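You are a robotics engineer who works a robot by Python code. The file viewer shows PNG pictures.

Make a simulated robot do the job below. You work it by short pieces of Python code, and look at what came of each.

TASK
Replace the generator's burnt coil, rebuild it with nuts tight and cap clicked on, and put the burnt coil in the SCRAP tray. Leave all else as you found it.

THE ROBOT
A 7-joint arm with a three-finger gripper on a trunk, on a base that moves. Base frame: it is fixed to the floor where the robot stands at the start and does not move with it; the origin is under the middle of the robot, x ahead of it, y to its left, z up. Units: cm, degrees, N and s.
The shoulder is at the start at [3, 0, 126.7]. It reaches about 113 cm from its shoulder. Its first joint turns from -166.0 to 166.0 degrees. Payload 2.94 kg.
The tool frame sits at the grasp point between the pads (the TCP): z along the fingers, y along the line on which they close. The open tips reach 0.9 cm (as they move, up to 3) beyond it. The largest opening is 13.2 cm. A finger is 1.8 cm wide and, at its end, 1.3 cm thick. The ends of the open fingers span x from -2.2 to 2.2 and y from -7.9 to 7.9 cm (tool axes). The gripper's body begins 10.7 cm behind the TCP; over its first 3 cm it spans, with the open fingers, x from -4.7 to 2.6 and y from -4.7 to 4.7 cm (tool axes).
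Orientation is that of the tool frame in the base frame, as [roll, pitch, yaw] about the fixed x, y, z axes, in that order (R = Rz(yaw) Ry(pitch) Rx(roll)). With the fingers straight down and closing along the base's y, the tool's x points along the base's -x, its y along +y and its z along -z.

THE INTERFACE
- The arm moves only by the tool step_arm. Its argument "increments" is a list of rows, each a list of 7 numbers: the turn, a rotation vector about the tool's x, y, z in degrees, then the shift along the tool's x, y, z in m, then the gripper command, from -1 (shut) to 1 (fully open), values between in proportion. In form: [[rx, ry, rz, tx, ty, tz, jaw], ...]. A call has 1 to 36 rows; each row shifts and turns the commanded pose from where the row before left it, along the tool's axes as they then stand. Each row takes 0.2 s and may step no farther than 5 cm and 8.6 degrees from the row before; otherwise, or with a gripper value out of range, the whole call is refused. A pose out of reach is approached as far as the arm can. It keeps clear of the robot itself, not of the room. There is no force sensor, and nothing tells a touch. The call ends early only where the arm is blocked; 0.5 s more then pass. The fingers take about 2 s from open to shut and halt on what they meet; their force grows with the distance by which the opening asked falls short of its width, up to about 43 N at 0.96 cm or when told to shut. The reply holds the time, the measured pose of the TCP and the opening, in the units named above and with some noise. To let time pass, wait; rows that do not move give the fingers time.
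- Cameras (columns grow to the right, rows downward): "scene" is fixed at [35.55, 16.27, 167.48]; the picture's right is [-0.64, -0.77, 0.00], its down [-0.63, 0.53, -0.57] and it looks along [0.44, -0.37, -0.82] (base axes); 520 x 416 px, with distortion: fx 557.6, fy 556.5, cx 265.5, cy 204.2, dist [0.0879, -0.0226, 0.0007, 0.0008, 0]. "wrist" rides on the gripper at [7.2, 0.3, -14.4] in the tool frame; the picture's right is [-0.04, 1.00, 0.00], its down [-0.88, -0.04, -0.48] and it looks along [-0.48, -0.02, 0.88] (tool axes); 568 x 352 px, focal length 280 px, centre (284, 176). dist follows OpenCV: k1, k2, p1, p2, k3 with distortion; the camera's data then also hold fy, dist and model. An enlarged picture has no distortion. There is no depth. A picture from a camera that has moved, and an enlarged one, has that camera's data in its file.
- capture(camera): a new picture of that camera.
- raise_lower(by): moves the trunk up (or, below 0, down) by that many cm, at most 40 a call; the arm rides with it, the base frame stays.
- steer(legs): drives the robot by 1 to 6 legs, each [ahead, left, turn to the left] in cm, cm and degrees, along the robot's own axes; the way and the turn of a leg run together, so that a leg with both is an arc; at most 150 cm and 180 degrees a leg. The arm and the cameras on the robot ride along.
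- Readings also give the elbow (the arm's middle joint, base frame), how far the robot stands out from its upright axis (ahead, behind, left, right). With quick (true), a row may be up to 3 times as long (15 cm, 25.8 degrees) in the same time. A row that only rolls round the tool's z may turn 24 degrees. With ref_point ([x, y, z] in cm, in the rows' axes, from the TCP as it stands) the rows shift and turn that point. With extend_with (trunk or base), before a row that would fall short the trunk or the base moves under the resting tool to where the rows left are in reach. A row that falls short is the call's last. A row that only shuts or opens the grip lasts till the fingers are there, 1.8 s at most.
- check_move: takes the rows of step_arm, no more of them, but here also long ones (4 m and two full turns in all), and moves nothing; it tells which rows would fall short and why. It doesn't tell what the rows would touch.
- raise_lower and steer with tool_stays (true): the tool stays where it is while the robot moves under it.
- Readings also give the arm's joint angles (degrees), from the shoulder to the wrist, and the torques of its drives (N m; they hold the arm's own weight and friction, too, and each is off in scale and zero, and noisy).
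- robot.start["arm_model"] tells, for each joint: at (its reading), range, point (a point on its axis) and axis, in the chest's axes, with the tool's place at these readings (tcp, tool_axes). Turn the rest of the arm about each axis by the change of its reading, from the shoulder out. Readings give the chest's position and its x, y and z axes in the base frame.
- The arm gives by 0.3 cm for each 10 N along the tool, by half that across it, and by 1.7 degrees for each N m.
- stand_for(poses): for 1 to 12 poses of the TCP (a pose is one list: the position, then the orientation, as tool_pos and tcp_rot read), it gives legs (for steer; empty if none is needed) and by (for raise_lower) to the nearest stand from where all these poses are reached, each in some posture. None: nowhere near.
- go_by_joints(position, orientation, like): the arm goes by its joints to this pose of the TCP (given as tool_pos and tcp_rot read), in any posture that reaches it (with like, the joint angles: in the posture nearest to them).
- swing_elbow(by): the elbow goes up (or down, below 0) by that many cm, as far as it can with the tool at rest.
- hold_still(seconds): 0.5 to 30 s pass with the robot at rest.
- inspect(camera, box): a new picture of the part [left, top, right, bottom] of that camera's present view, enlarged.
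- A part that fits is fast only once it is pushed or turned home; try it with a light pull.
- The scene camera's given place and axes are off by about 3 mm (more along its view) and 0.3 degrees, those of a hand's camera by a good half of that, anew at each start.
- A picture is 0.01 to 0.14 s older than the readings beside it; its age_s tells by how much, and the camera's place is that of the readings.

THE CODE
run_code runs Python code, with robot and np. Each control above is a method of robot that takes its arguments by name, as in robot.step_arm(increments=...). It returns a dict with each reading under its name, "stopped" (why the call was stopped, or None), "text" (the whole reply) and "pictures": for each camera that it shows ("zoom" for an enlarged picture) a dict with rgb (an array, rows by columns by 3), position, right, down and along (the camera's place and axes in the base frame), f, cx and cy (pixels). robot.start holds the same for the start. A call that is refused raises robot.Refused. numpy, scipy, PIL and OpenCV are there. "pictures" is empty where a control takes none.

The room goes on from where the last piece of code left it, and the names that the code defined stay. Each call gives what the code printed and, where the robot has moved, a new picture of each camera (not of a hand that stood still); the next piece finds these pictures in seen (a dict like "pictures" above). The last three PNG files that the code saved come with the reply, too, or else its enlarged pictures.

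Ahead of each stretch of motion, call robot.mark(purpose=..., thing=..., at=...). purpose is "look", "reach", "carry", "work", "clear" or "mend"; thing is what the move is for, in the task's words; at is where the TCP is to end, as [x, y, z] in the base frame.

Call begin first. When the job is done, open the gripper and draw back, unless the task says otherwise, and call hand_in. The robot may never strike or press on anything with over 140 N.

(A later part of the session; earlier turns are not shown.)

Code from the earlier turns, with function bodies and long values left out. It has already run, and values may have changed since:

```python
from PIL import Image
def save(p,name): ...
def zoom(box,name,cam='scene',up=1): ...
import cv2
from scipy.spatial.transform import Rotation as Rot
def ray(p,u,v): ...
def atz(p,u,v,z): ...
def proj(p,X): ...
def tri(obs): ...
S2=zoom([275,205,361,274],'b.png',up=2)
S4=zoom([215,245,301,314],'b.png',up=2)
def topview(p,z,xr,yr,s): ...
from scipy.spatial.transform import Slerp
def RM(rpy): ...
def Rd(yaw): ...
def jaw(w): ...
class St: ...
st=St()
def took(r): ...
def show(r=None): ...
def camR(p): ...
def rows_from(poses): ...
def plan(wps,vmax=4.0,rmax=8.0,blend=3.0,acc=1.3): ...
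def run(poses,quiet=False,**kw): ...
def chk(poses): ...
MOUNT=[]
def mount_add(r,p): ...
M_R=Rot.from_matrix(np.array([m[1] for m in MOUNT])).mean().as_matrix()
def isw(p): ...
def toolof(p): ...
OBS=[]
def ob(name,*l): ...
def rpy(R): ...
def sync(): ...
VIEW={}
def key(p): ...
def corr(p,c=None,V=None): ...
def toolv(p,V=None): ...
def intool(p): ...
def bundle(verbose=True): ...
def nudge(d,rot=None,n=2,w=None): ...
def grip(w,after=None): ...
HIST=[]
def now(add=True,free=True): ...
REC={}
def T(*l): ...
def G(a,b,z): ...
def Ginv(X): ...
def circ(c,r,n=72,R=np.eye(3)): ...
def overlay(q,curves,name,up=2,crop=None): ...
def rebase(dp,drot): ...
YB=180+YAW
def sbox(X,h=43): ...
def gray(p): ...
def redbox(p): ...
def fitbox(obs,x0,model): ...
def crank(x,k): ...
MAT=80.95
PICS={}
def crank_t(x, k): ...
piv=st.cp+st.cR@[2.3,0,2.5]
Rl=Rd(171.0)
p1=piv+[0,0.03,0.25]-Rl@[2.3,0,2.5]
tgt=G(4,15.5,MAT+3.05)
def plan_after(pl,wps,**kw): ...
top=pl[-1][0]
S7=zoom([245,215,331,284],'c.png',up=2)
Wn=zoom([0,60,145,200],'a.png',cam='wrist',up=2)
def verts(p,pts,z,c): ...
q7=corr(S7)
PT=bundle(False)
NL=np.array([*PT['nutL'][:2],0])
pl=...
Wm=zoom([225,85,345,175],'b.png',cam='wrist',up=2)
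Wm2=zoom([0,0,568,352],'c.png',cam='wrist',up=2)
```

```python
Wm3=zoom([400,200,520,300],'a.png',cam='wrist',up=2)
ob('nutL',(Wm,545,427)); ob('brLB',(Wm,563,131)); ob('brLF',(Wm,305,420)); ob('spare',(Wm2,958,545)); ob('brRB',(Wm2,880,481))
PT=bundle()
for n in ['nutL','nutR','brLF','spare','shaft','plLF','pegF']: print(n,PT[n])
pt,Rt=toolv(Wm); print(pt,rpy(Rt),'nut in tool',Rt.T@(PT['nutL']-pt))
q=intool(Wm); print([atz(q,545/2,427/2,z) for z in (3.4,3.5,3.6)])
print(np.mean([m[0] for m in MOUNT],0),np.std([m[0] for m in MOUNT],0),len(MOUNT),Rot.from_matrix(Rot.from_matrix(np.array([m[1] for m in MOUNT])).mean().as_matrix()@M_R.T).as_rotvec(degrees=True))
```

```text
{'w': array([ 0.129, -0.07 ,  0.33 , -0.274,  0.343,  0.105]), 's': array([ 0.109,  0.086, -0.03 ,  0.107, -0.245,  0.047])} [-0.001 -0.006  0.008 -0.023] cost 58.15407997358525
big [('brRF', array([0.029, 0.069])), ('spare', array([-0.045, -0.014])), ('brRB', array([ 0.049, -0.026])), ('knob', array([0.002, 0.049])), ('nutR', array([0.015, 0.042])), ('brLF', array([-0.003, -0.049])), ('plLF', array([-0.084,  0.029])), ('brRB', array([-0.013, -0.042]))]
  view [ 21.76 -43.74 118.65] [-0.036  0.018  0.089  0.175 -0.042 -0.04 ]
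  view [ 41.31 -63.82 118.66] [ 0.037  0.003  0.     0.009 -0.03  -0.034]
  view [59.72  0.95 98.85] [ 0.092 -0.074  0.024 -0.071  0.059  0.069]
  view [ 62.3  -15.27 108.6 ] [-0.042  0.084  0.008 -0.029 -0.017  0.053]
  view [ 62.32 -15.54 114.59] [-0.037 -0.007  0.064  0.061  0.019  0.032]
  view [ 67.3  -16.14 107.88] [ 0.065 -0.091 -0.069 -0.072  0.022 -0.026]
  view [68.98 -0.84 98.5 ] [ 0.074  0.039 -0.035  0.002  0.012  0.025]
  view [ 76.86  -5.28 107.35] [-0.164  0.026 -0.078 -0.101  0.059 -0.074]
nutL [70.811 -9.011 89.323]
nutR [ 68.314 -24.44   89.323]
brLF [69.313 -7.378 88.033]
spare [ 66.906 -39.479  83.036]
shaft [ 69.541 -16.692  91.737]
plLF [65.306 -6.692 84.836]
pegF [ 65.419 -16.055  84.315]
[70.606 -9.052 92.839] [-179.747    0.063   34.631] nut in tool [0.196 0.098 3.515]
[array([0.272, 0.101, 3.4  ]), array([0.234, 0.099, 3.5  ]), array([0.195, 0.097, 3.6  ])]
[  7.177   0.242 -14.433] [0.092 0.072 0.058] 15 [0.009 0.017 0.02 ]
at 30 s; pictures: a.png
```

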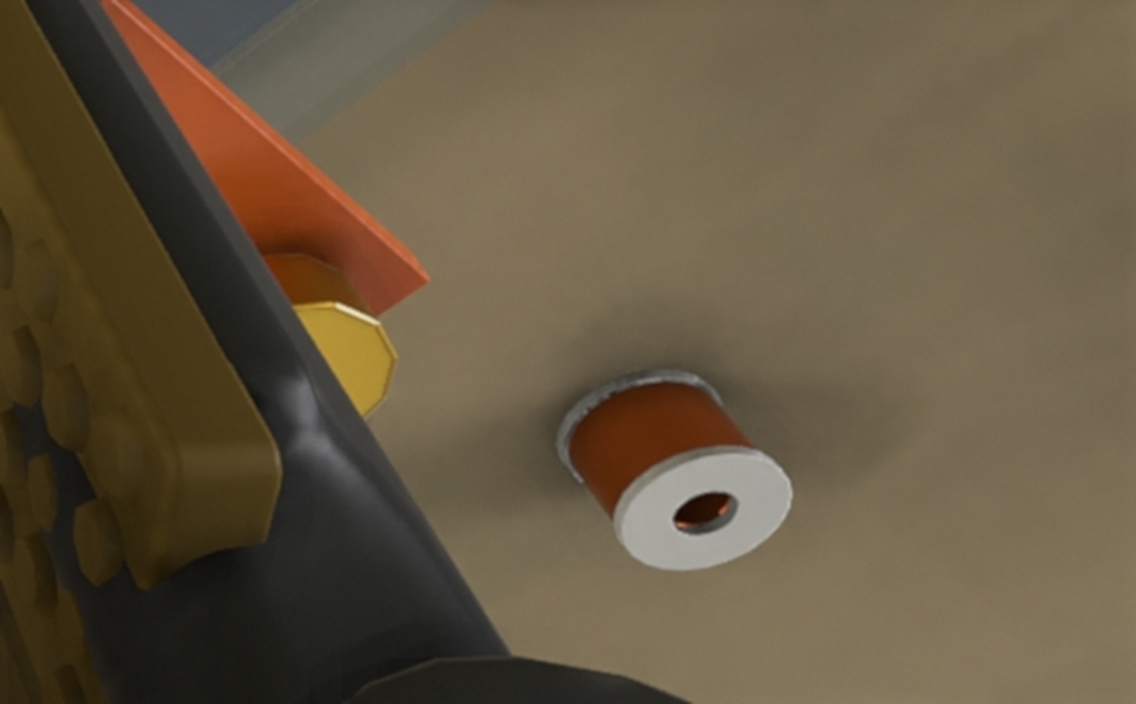

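```python
OBS=[o for o in OBS if not (o[1] is Wm2)]; ob('spare',(Wm3,705,513)); ob('brRB',(Wm3,431,281))
def tooloff(d): return st.cp+st.cR@np.array(d,float)
pl=plan([dict(p=tooloff([0.21,0.07,0.7]),v=0.8,b=0.3),dict(p=tooloff([0.21,0.07,1.55]),v=0.7,w=3.4)])
run(pl); now()
Wm=zoom([225,100,345,190],'a.png',cam='wrist',up=2)
Sm=zoom(sbox(PT['nutL']),'b.png',up=2)
```

```text
t 31.3 pos [70.86 -9.01 91.23] rot [-179.7   -0.1   34.9] w 3.39 stop None
   q [-12.6  21.7  37.8  98.4   1.3  21.7 156.6] tau [  1.86 -23.76 -18.64  -6.9    0.18   0.59   0.15] chest [ 20.03 -19.81 126.61]
   meas-cmd [-0.088 -0.068 -0.02 ] [0.303 0.089 0.3  ]
   tool [70.987 -8.954 91.161] err [ 0.039 -0.012 -0.089] rot err [0.514 0.045 0.18 ]
at 31 s; pictures: scene, wrist, a.png, b.png
```

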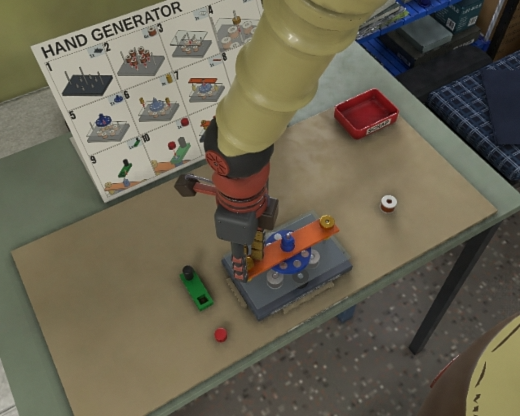

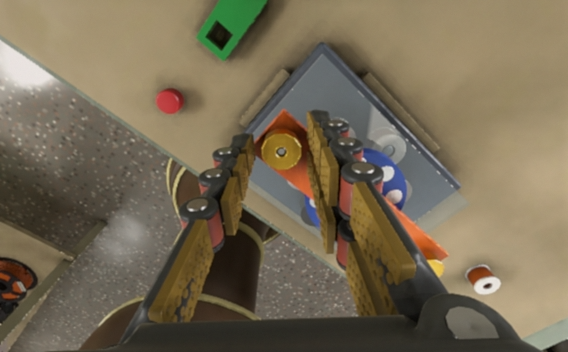

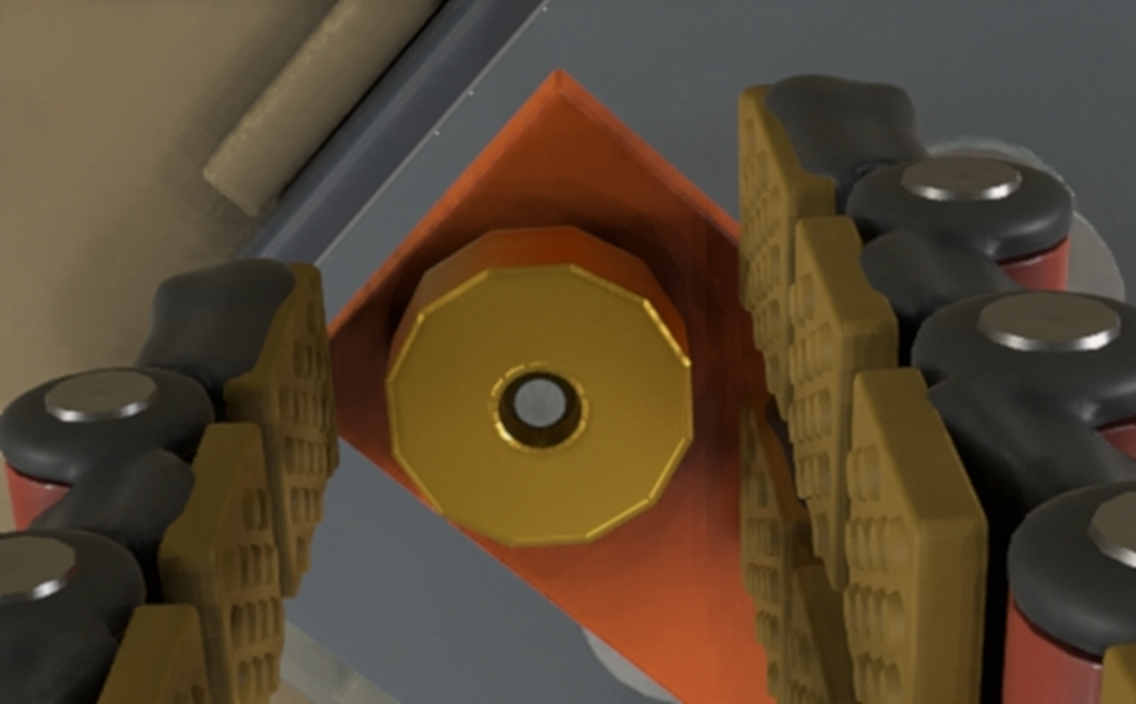

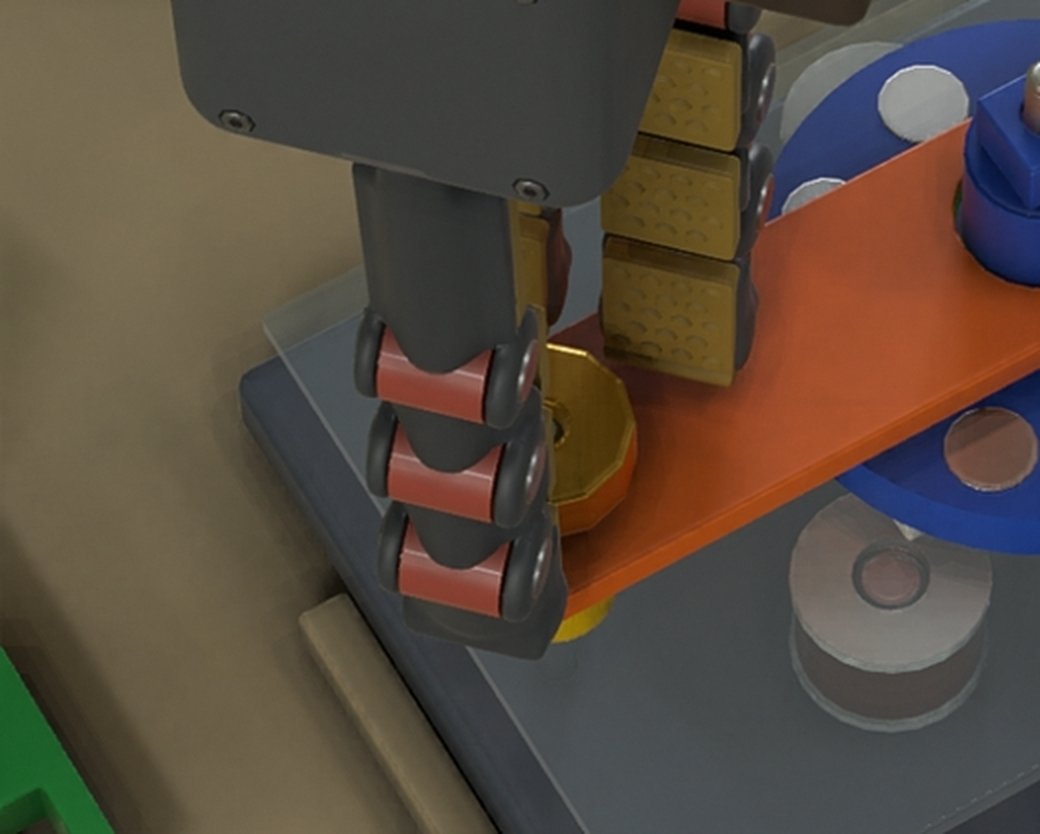

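```python
q=intool(Wm); print([atz(q,540/2,407/2,z) for z in (1.8,1.9,2.0)])
def turn(deg,rise,step=20,w=None,base=None,dxy=(0,0,0)):
    """turn about the tool's own z (deg>0: anticlockwise seen from above), rising by 'rise' cm"""
    p0,R0,w0=base or (st.cp,st.cR,st.cw); n=int(np.ceil(abs(deg)/step))+1
    ws=np.ones(n); ws[0]=.45; ws[-1]=.55; f=np.cumsum(ws)/ws.sum()
    return [(p0+np.array([0,0,rise*a])+np.array(dxy)*a,R0@Rot.from_rotvec([0,0,-deg*a],degrees=True).as_matrix(),w0 if w is None else w) for a in f]
run(grip(1.2)); now(free=False)
Wg=zoom([225,100,345,190],'a.png',cam='wrist',up=2)
REC['nutL_on']=(st.cp.copy(),st.cR.copy())
robot.mark(purpose='work',thing='left nut',at=list(st.cp+[0,0,.3]))
run(turn(150,0.1)); now(free=False)
Wt=zoom([225,100,345,190],'b.png',cam='wrist',up=2)
Sm=zoom(sbox(PT['nutL']),'c.png',up=2)
```

```text
[array([0.076, 0.051, 1.8  ]), array([0.032, 0.049, 1.9  ]), array([-0.012,  0.047,  2.   ])]
t 32.5 pos [70.88 -8.97 91.26] rot [-179.5   -0.1   34.7] w 2.37 stop None
   q [-12.6  21.8  37.8  98.3   1.3  21.9 156.7] tau [  2.62 -23.71 -19.01  -7.56   0.04   0.5    0.09] chest [ 20.02 -19.78 126.6 ]
   meas-cmd [-0.068 -0.028  0.01 ] [0.468 0.202 0.1  ]
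   tool [71.008 -8.913 91.191] err [ 0.061  0.03  -0.059] rot err [0.473 0.114 0.159]
t 34.7 pos [70.71 -9.07 91.47] rot [-179.9   -0.3 -175. ] w 2.37 stop None
   q [-12.9  21.1  39.   97.5  -0.2  22.5   8.1] tau [ -2.3  -24.69 -21.38 -10.23   0.95  -0.31   0.08] chest [ 20.13 -19.96 126.52]
   meas-cmd [-0.238 -0.128  0.12 ] [-0.125  0.291  0.4  ]
   tool [70.761 -9.081 91.377] err [-0.186 -0.139  0.027] rot err [-0.194  0.259  0.328]
at 35 s; pictures: scene, wrist, a.png, b.png, c.png
```

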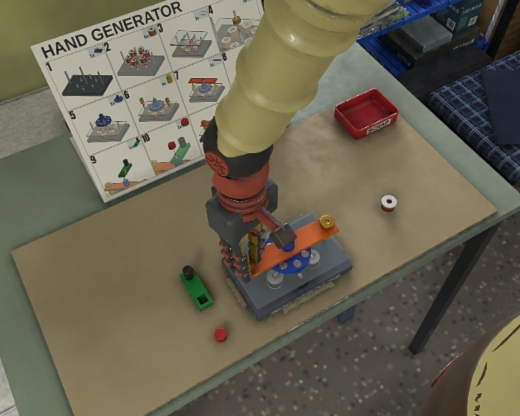

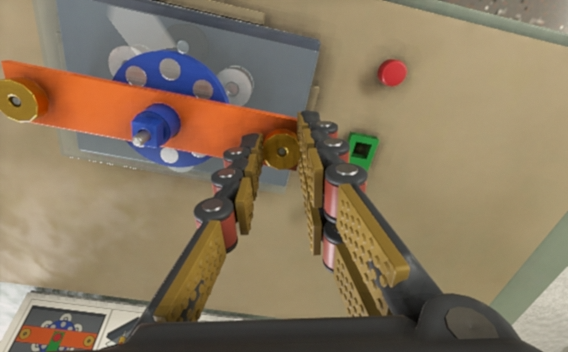

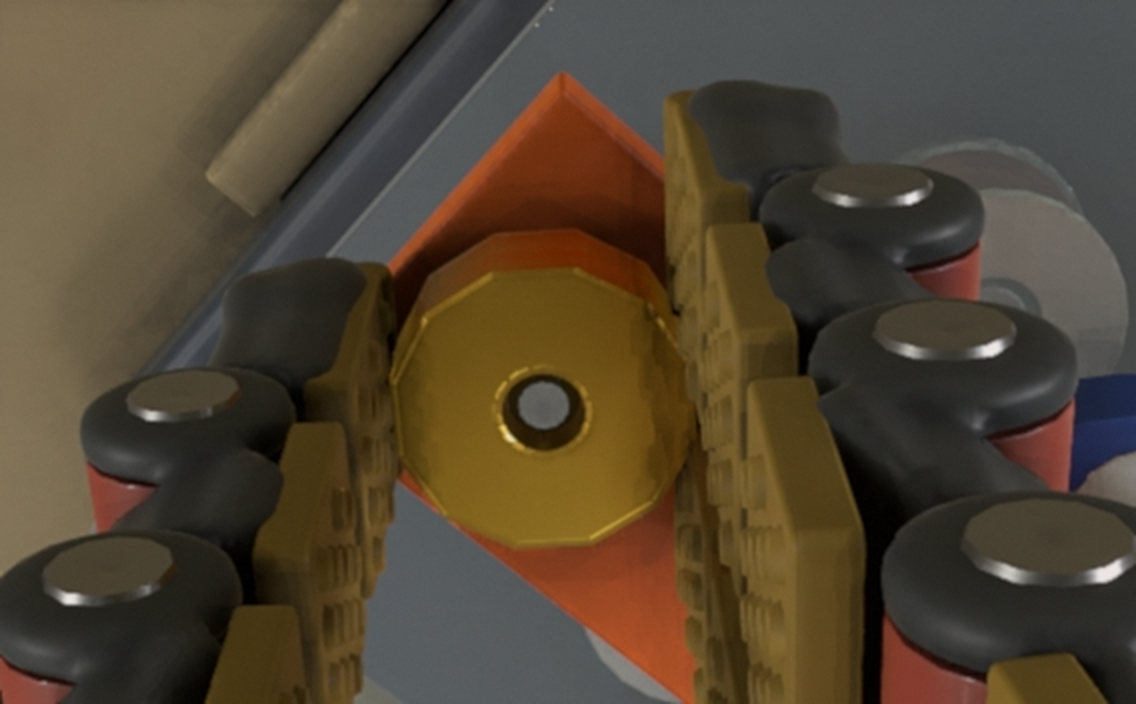

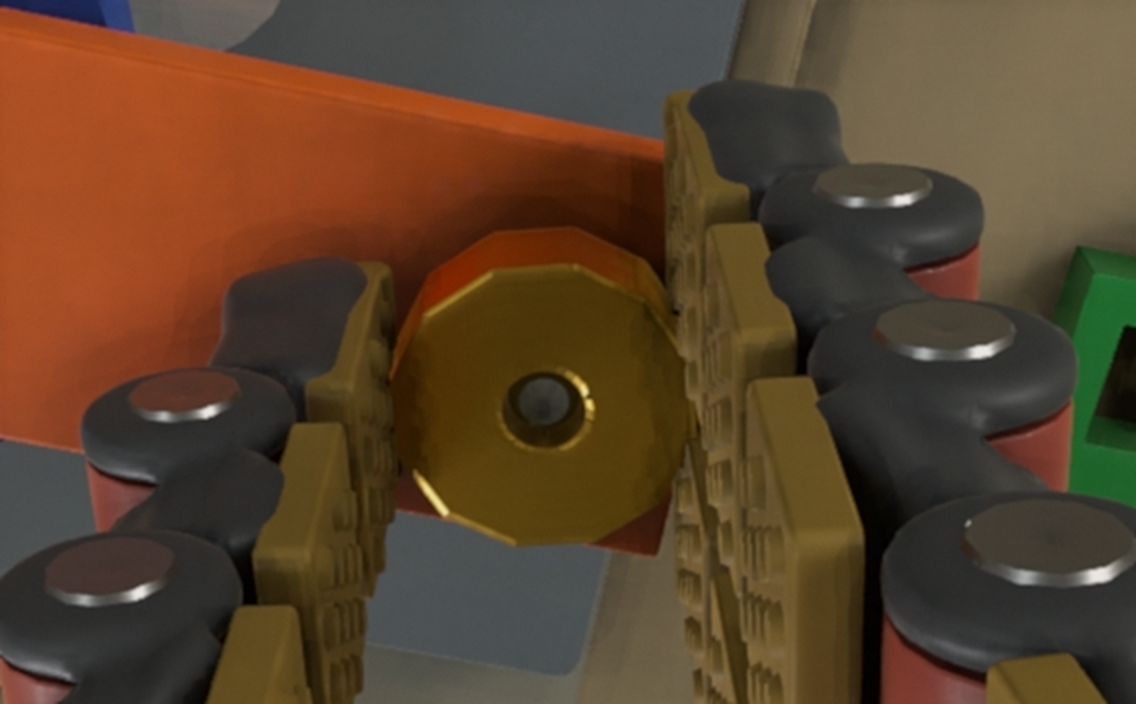

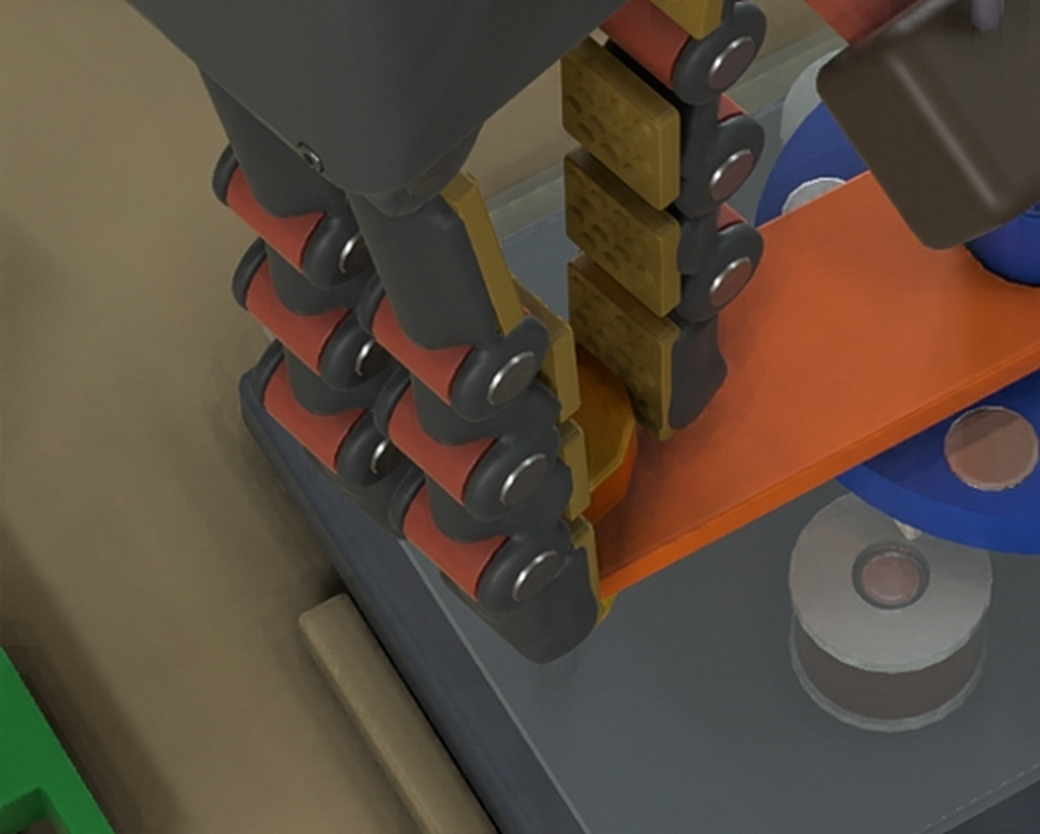

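```python
def crop(p,box,s=6):
    a=np.asarray(p['rgb']).astype(np.uint8)[box[1]:box[3],box[0]:box[2]]; return cv2.resize(a,None,fx=s,fy=s,interpolation=cv2.INTER_CUBIC)
def side(ims,name,gain=1.0): Image.fromarray(np.clip(np.hstack(ims).astype(float)*gain,0,255).astype(np.uint8)).save(name)
side([crop(Wg,[190,105,355,285],4),crop(Wt,[190,105,355,285],4)],'a.png',1.6)
Wt2=zoom([0,40,300,200],'b.png',cam='wrist',up=2)
# kinematic model for reading forces from the drives' torques
AM=robot.start['arm_model']
def fk(q):
    Tm=np.eye(4); axes=[];pts=[]
    for a,p,q0,qq in zip(AM['axis'],AM['point'],AM['at'],q):
        a=np.array(a);p=np.array(p); axes.append(Tm[:3,:3]@a); pts.append(Tm[:3,:3]@p+Tm[:3,3])
        R=Rot.from_rotvec(a/np.linalg.norm(a)*(qq-q0),degrees=True).as_matrix(); Ti=np.eye(4);Ti[:3,:3]=R;Ti[:3,3]=p-R@p; Tm=Tm@Ti
    return Tm[:3,:3]@AM['tcp']+Tm[:3,3],Tm[:3,:3]@np.array(AM['tool_axes']).T,np.array(axes),np.array(pts)
def jac(q,dz=2.5):
    p,R,ax,pt=fk(q); X=p+R@[0,0,dz]; return np.cross(ax,(X-pt)/100),ax
def force(tau0,r=None):
    r=r or st.r; J,ax=jac(r['joint angles']); sig=np.array([1.2,0.9,0.7,0.6,0.08,0.12,9]); dt=np.array(r['joint torques'])-tau0
    return -np.linalg.lstsq(J/sig[:,None],dt/sig,rcond=None)[0]
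print('force on the hand',force(np.array([1.9,-23.7,-18.9,-7.5,0.17,0.65,0.15])))
for h in HIST: print(np.array(h['q']),np.array(h['tau']),h['free'])
```

```text
force on the hand [-1.692 -7.666 -0.724]
[ -3.9  15.1  34.8 105.5   0.1  24.3  13. ] [  2.08 -22.26 -19.12  -7.94   0.32   0.77   0.17] True
[-23.7  28.9  39.8  96.3   1.2  14.6  31.4] [  2.27 -24.96 -17.8   -6.27   0.22   0.6    0.19] True
[-23.7  29.   39.8  96.2   1.   14.6  31.5] [  1.6  -24.68 -17.87  -6.18   0.15   0.77   0.17] True
[-2.2 25.8 33.6 94.4  3.4 34.4  8. ] [  1.42 -25.26 -19.17  -7.97   0.12   0.97   0.2 ] True
[-2.2 25.9 33.6 94.3  3.3 34.5  8.1] [  1.44 -26.01 -18.78  -7.68   0.18   1.05   0.16] False
[-18.3  36.2  35.7  85.1   1.2  22.8  26.1] [  1.79 -28.83 -19.78  -7.66   0.19   0.6    0.09] True
[-18.4  36.2  35.6  85.1   1.1  23.   26.2] [  1.54 -28.55 -19.77  -7.38   0.14   0.89   0.26] True
[-12.6  20.   37.2  99.4   0.7  23.2 157.3] [  2.45 -22.64 -19.6   -8.4    0.17   0.82   0.16] True
[-12.6  21.7  37.8  98.4   1.3  21.7 156.6] [  1.86 -23.76 -18.64  -6.9    0.18   0.59   0.15] True
[-12.6  21.8  37.8  98.3   1.3  21.9 156.7] [  2.62 -23.71 -19.01  -7.56   0.04   0.5    0.09] False
[-12.9  21.1  39.   97.5  -0.2  22.5   8.1] [ -2.3  -24.69 -21.38 -10.23   0.95  -0.31   0.08] False
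at 35 s; pictures: a.png, b.png
```

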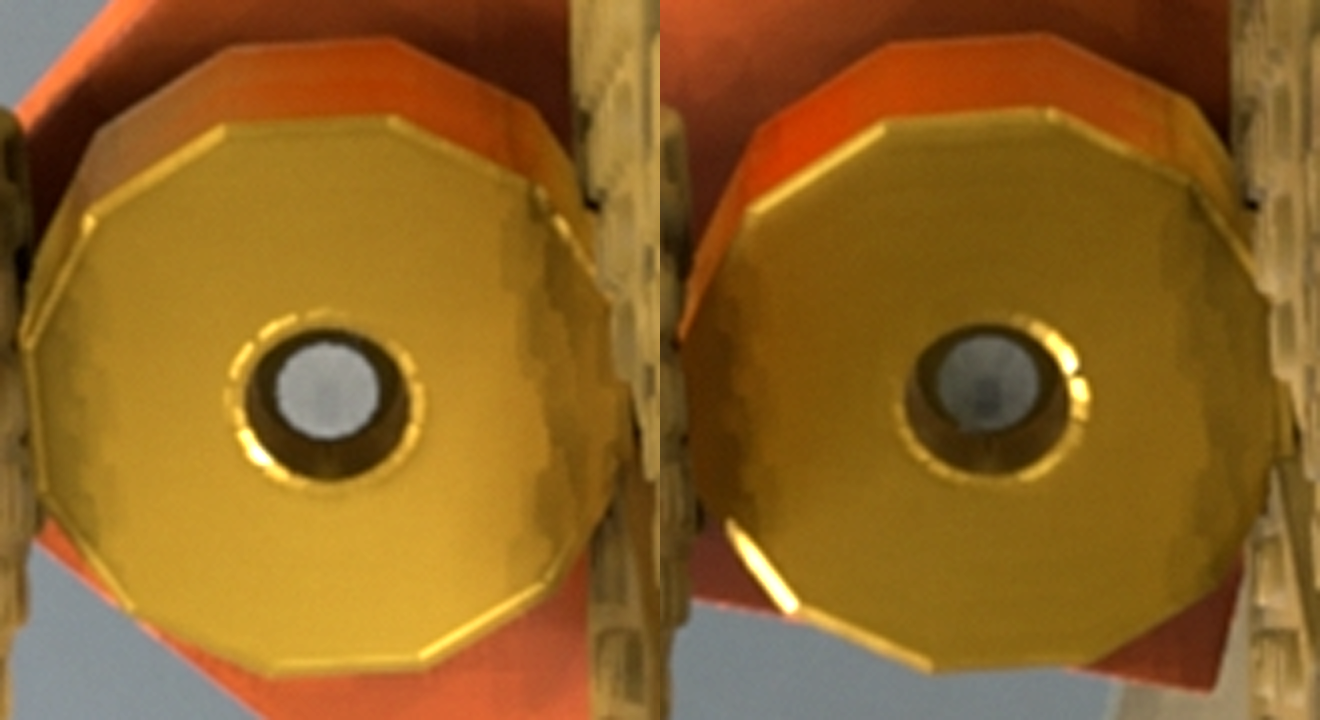

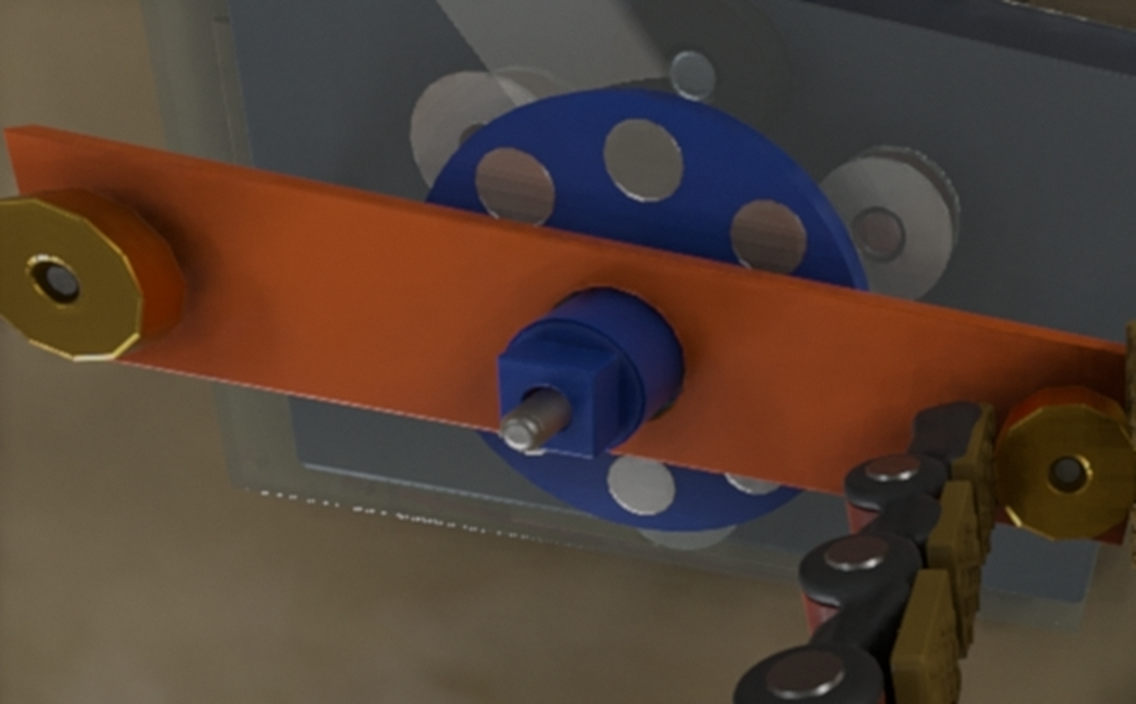

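```python
def turn(deg,rise,step=22,w=None,base=None,dxy=(0,0,0),e=(0,0,0)):
    """turn about the upright through tool point e (deg>0: anticlockwise from above), rising by 'rise' cm"""
    p0,R0,w0=base or (st.cp,st.cR,st.cw); n=int(np.ceil(abs(deg)/step))+1; e=np.array(e,float)
    ws=np.ones(n); ws[0]=.45; ws[-1]=.55; f=np.cumsum(ws)/ws.sum(); out=[]
    for a in f:
        R=R0@Rot.from_rotvec([0,0,-deg*a],degrees=True).as_matrix()
        out.append((p0+R0@e-R@e+np.array([0,0,rise*a])+np.array(dxy)*min(1,a*4),R,w0 if w is None else w))
    return out
TAU_L=np.array([1.9,-23.7,-18.9,-7.5,0.17,0.65,0.15])
pl=turn(174,0.12,dxy=(-0.06,-0.12,0),e=(-0.05,0.05,0)); chk(pl)
run(pl); now(free=False); print(force(TAU_L))
Wt3=zoom([225,100,345,190],'b.png',cam='wrist',up=2)
Sm=zoom(sbox(PT['nutL']),'c.png',up=2)
side([crop(Wg,[190,105,355,285],4),crop(Wt3,[190,105,355,285],4)],'a.png',1.6)
```

```text
9 every row is in reach
t 36.9 pos [70.91 -8.92 91.34] rot [-179.9    0.1   -0.8] w 2.29 stop None
   q [ -12.7   20.3   40.2   96.8    0.4   22.6 -166.7] tau [  2.18 -27.75 -21.44  -9.49   0.29   0.36   0.2 ] chest [ 20.11 -19.7  126.53]
   meas-cmd [-0.075  0.04  -0.13 ] [0.102 0.098 0.6  ]
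   tool [71.087 -8.891 91.305] err [ 0.102  0.069 -0.165] rot err [0.112 0.031 0.515]
[-0.722 -1.123 -6.159]
at 37 s; pictures: scene, wrist, b.png, c.png, a.png
```

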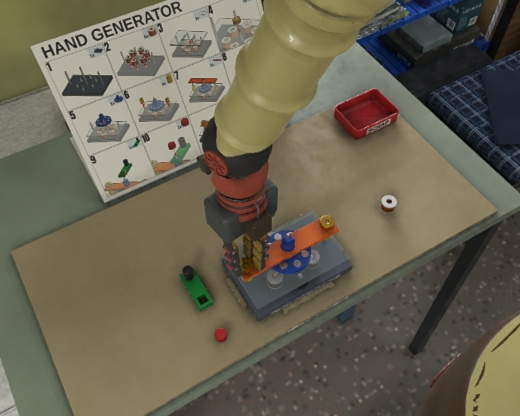

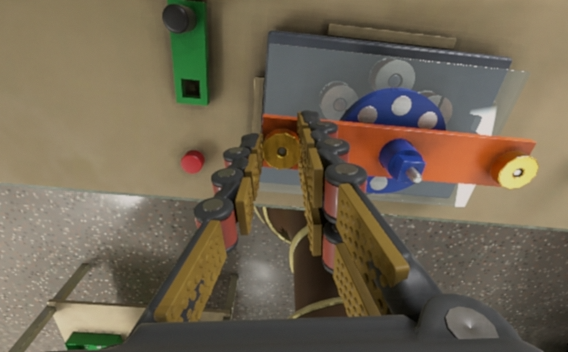

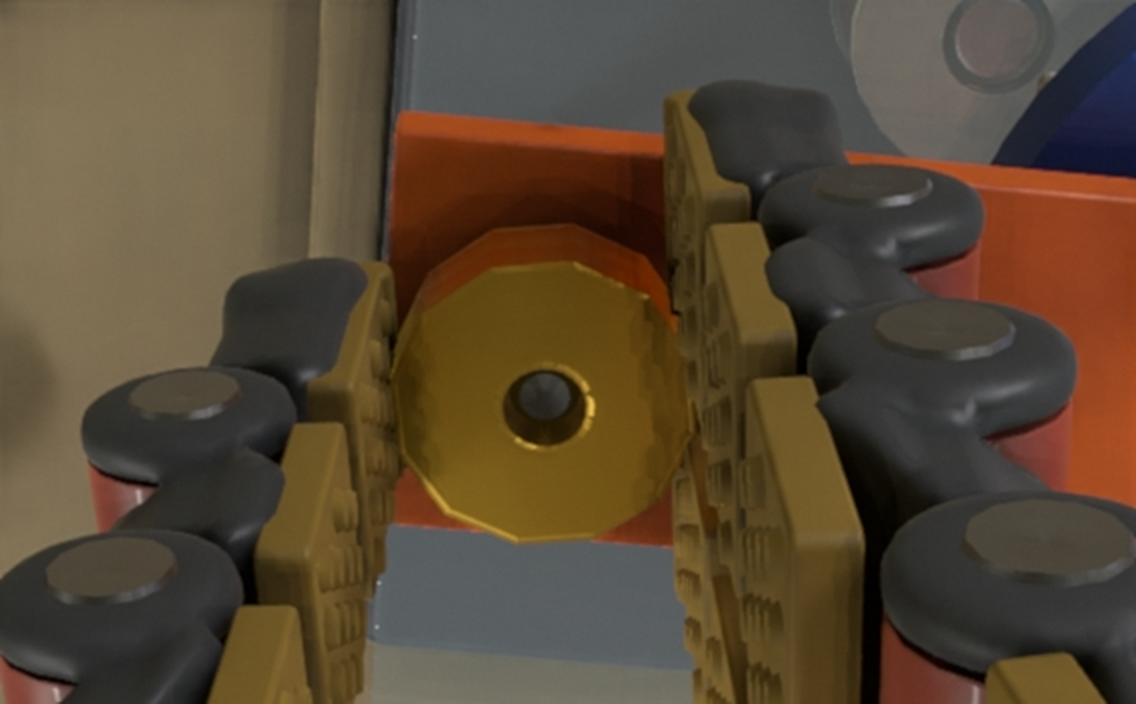

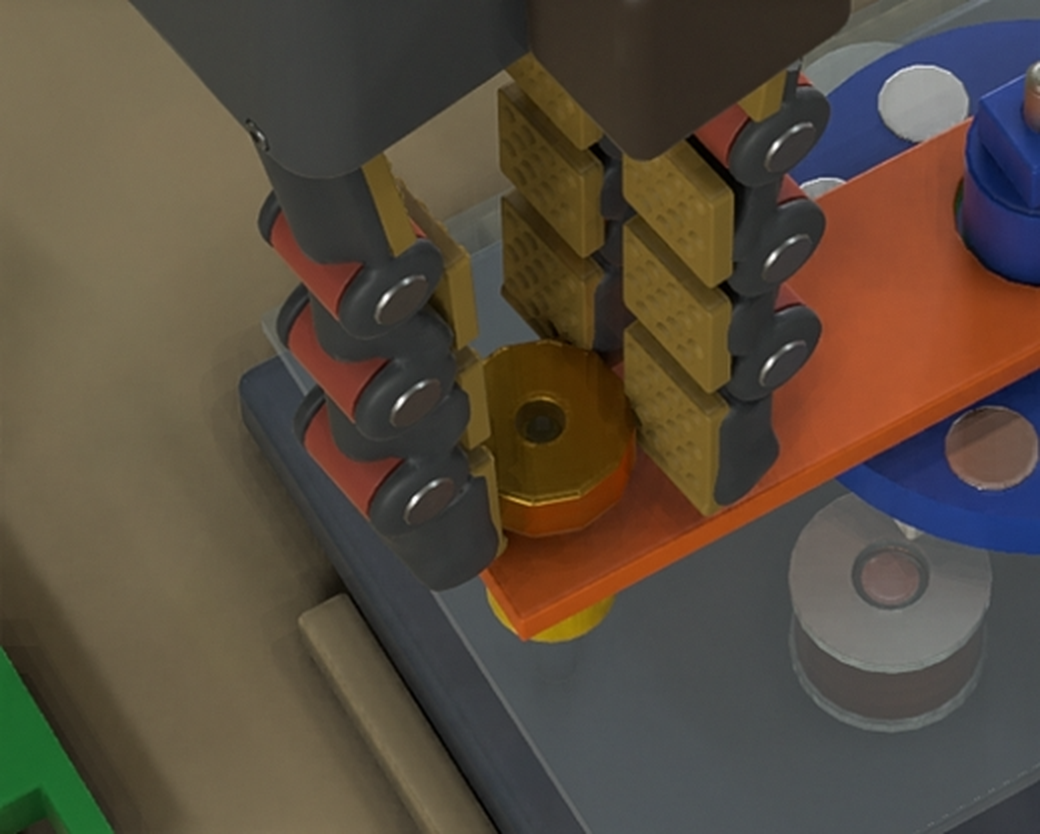

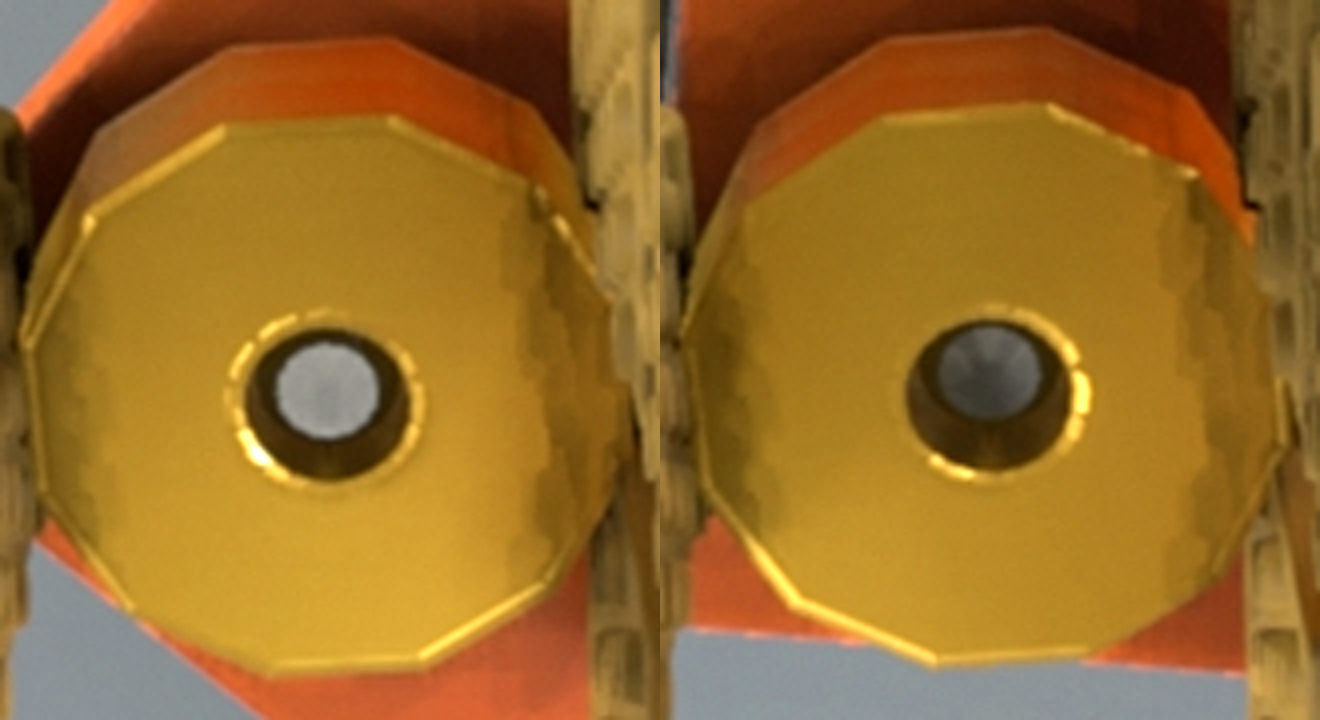

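```python
E_N=(-0.05,0.05,0)
def last(pl): return (pl[-1][0],pl[-1][1],pl[-1][2])
def restroke(sign,deg=330,dz_back=-0.13,rise=0.222,wopen=3.3,wshut=1.5,back=330):
    pl=grip(wopen); pl+=turn(-sign*back,dz_back,step=23.4,base=last(pl),e=E_N); pl=grip(wshut,pl); pl+=turn(sign*deg,rise,step=23.4,base=last(pl),e=E_N); return pl
def turn(deg,rise,step=22,w=None,base=None,dxy=(0,0,0),e=(0,0,0)):
    p0,R0,w0=base or (st.cp,st.cR,st.cw); n=int(np.ceil(abs(deg)/step))+1; e=np.array(e,float)
    ws=np.ones(n); ws[0]=.5; ws[-1]=.5; f=np.cumsum(ws)/ws.sum(); out=[]
    for a in f:
        R=R0@Rot.from_rotvec([0,0,-deg*a],degrees=True).as_matrix()
        out.append((p0+R0@e-R@e+np.array([0,0,rise*a])+np.array(dxy)*min(1,a*4),R,w0 if w is None else w))
    return out
pl=restroke(1,dz_back=-0.16); chk(pl)
run(pl); now(free=False); print(force(TAU_L))
Wt3=zoom([225,100,345,190],'b.png',cam='wrist',up=2)
Sm=zoom(sbox(PT['nutL']),'c.png',up=2)
side([crop(Wg,[190,105,355,285],4),crop(Wt3,[190,105,355,285],4)],'a.png',1.6)
```

```text
34 every row is in reach
t 46.0 pos [70.82 -8.97 91.5 ] rot [-179.9    0.1   -0.9] w 2.29 stop None
   q [ -12.8   19.3   41.7   95.7    0.3   23.1 -166.5] tau [ -0.2  -24.84 -20.52  -8.52   0.52   0.64   0.14] chest [ 20.16 -19.89 126.49]
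   meas-cmd [-0.165 -0.01  -0.032] [0.102 0.098 0.5  ]
   tool [70.991 -9.017 91.478] err [ 0.006 -0.057 -0.054] rot err [0.108 0.139 0.397]
[ 0.587 -3.091 -3.259]
at 46 s; pictures: scene, wrist, b.png, c.png, a.png
```

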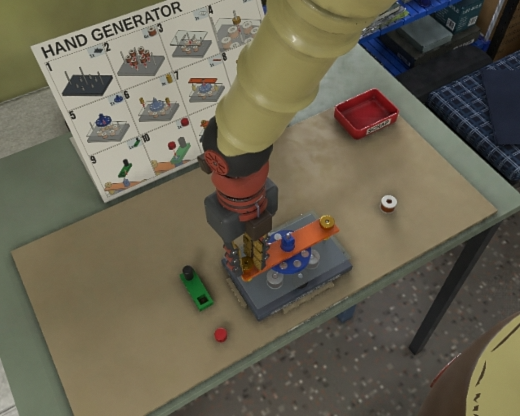

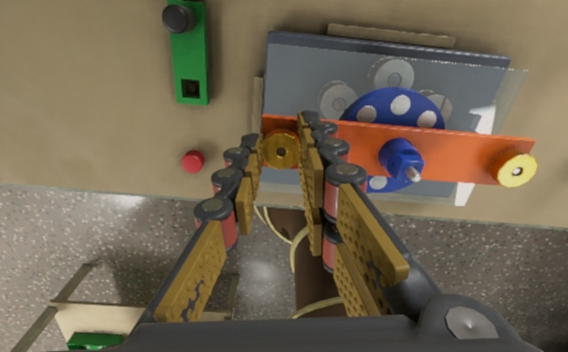

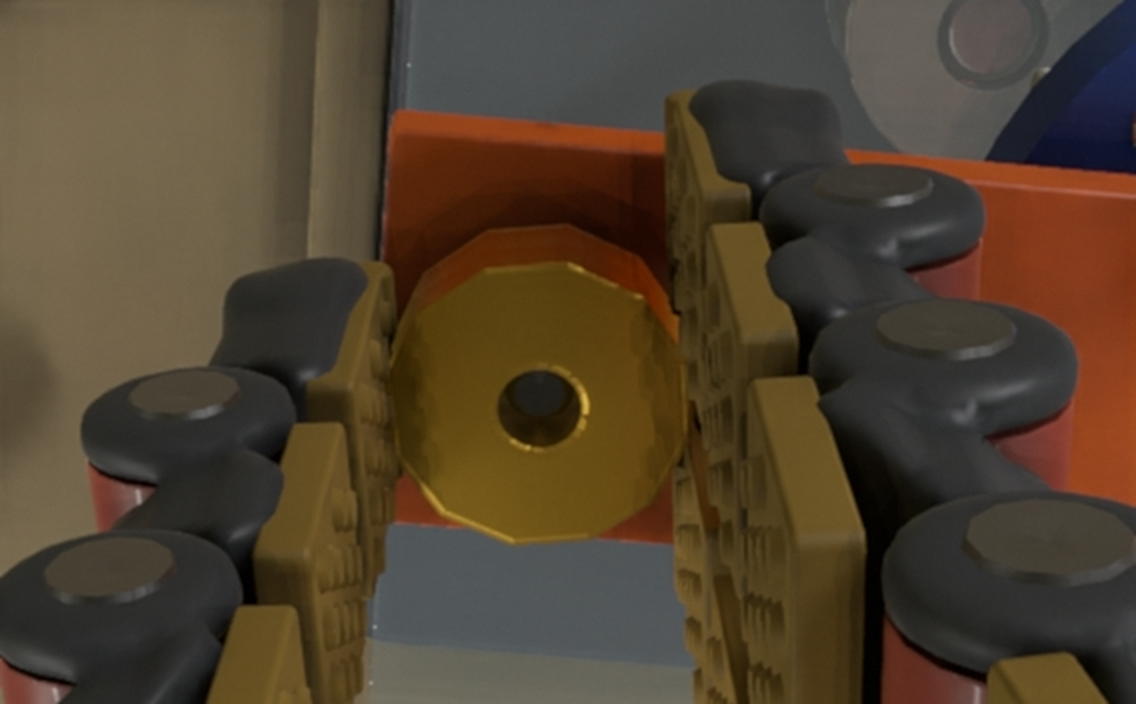

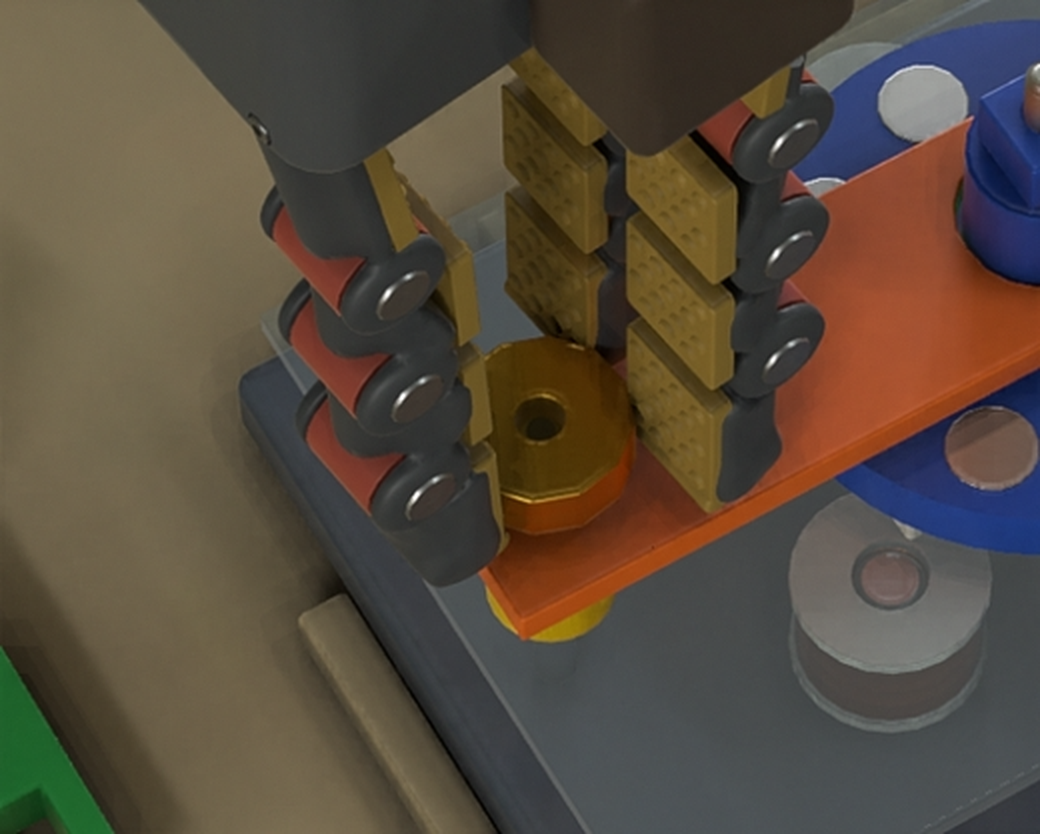

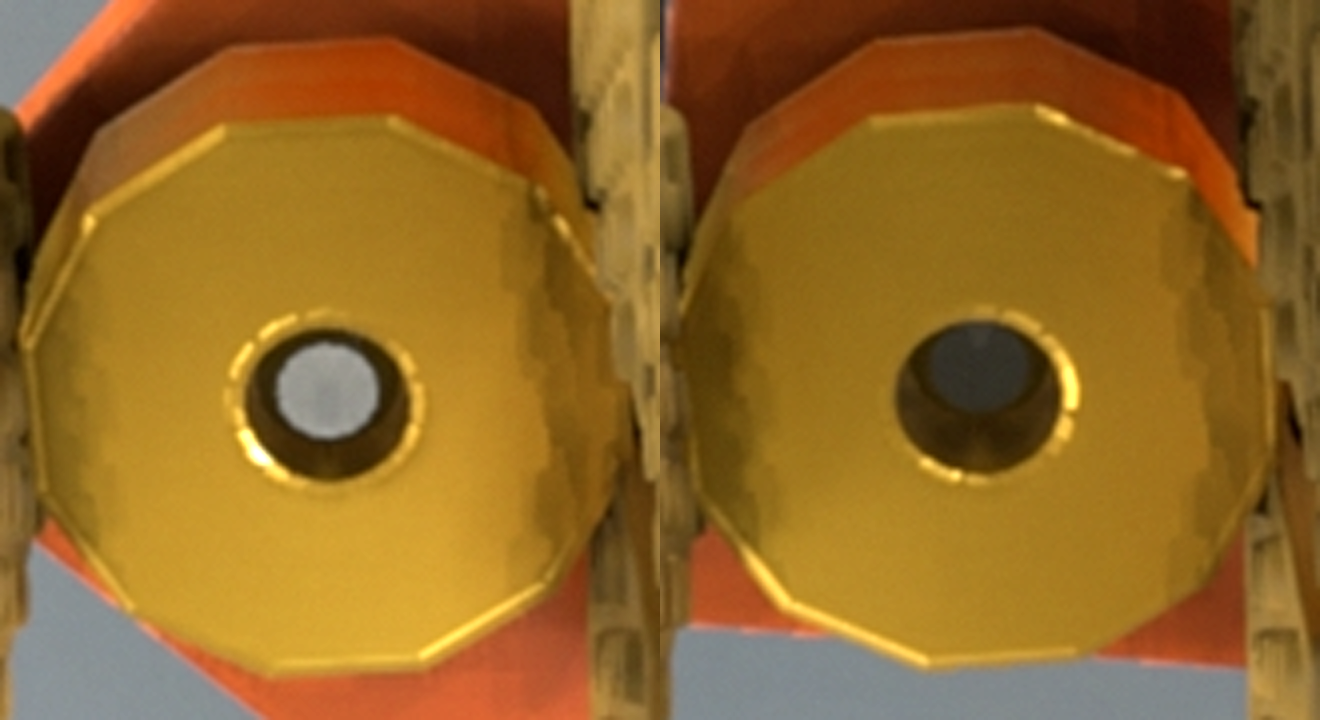

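```python
def gfeat(q):
    q=np.radians(q); a2=q[1];a3=a2+q[2];a4=a3+q[3]; return np.sin([a2+0.0,a3,a4]),np.cos([a2,a3,a4])
def fitgrav():
    global GC
    H=[h for h in HIST if h['free']]; A=[];b=[]
    D=[(h['q'],h['tau']) for h in H]+[(robot.start['joint angles'],robot.start['joint torques'])]
    GC=[]
    for j in (1,2,3):
        A=np.array([gx(q,j) for q,t in D]); b=np.array([t[j] for q,t in D])
        c=np.linalg.lstsq(A,b,rcond=None)[0]; GC.append(c); print('joint',j+1,c,'rms',np.std(A@c-b))
def gx(q,j):
    p,R,ax,pt=fk(q); cs=[(pt[1]+pt[2])/2,(pt[2]+pt[3])/2,(pt[3]+pt[5])/2,p-R[:,2]*17]; m=[2.0,1.8,1.6,1.8]
    t=sum(mm*np.dot(ax[j],np.cross((c-pt[j])/100,[0,0,9.81])) for c,mm in list(zip(cs,m))[j-1:])
    return [t,1]
fitgrav()
def tau0(q): return np.array([1.9]+[np.dot(gx(q,j),GC[j-1]) for j in (1,2,3)]+[0.17,0.7,0.15])
def F(r=None): r=r or st.r; return force(tau0(r['joint angles']),r)
print('before',F())
pl=restroke(1,dz_back=-0.11,rise=0.32)
run(pl); now(free=False); print(F())
Wt3=zoom([225,100,345,190],'b.png',cam='wrist',up=2)
side([crop(Wg,[190,105,355,285],4),crop(Wt3,[190,105,355,285],4)],'a.png',1.6)
```

```text
joint 2 [1.35  1.964] rms 0.4661004522196261
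joint 3 [ 1.185 -2.371] rms 0.31716879909220425
joint 4 [ 1.211 -1.5  ] rms 0.329599492043462
before [ 0.492 -3.111 -2.83 ]
t 55.0 pos [70.85 -8.9  91.55] rot [-179.8    0.2   -1.1] w 2.29 stop None
   q [ -12.7   19.8   40.8   96.4    0.8   23.1 -166.9] tau [  1.98 -26.34 -21.14  -8.8    0.19   0.21   0.21] chest [ 20.05 -19.91 126.59]
   meas-cmd [-0.135  0.06  -0.192] [0.204 0.196 0.3  ]
   tool [70.941 -9.119 91.459] err [-0.043 -0.159 -0.283] rot err [0.209 0.296 0.375]
[-1.461 -0.452 -3.199]
at 55 s; pictures: scene, wrist, b.png, a.png
```

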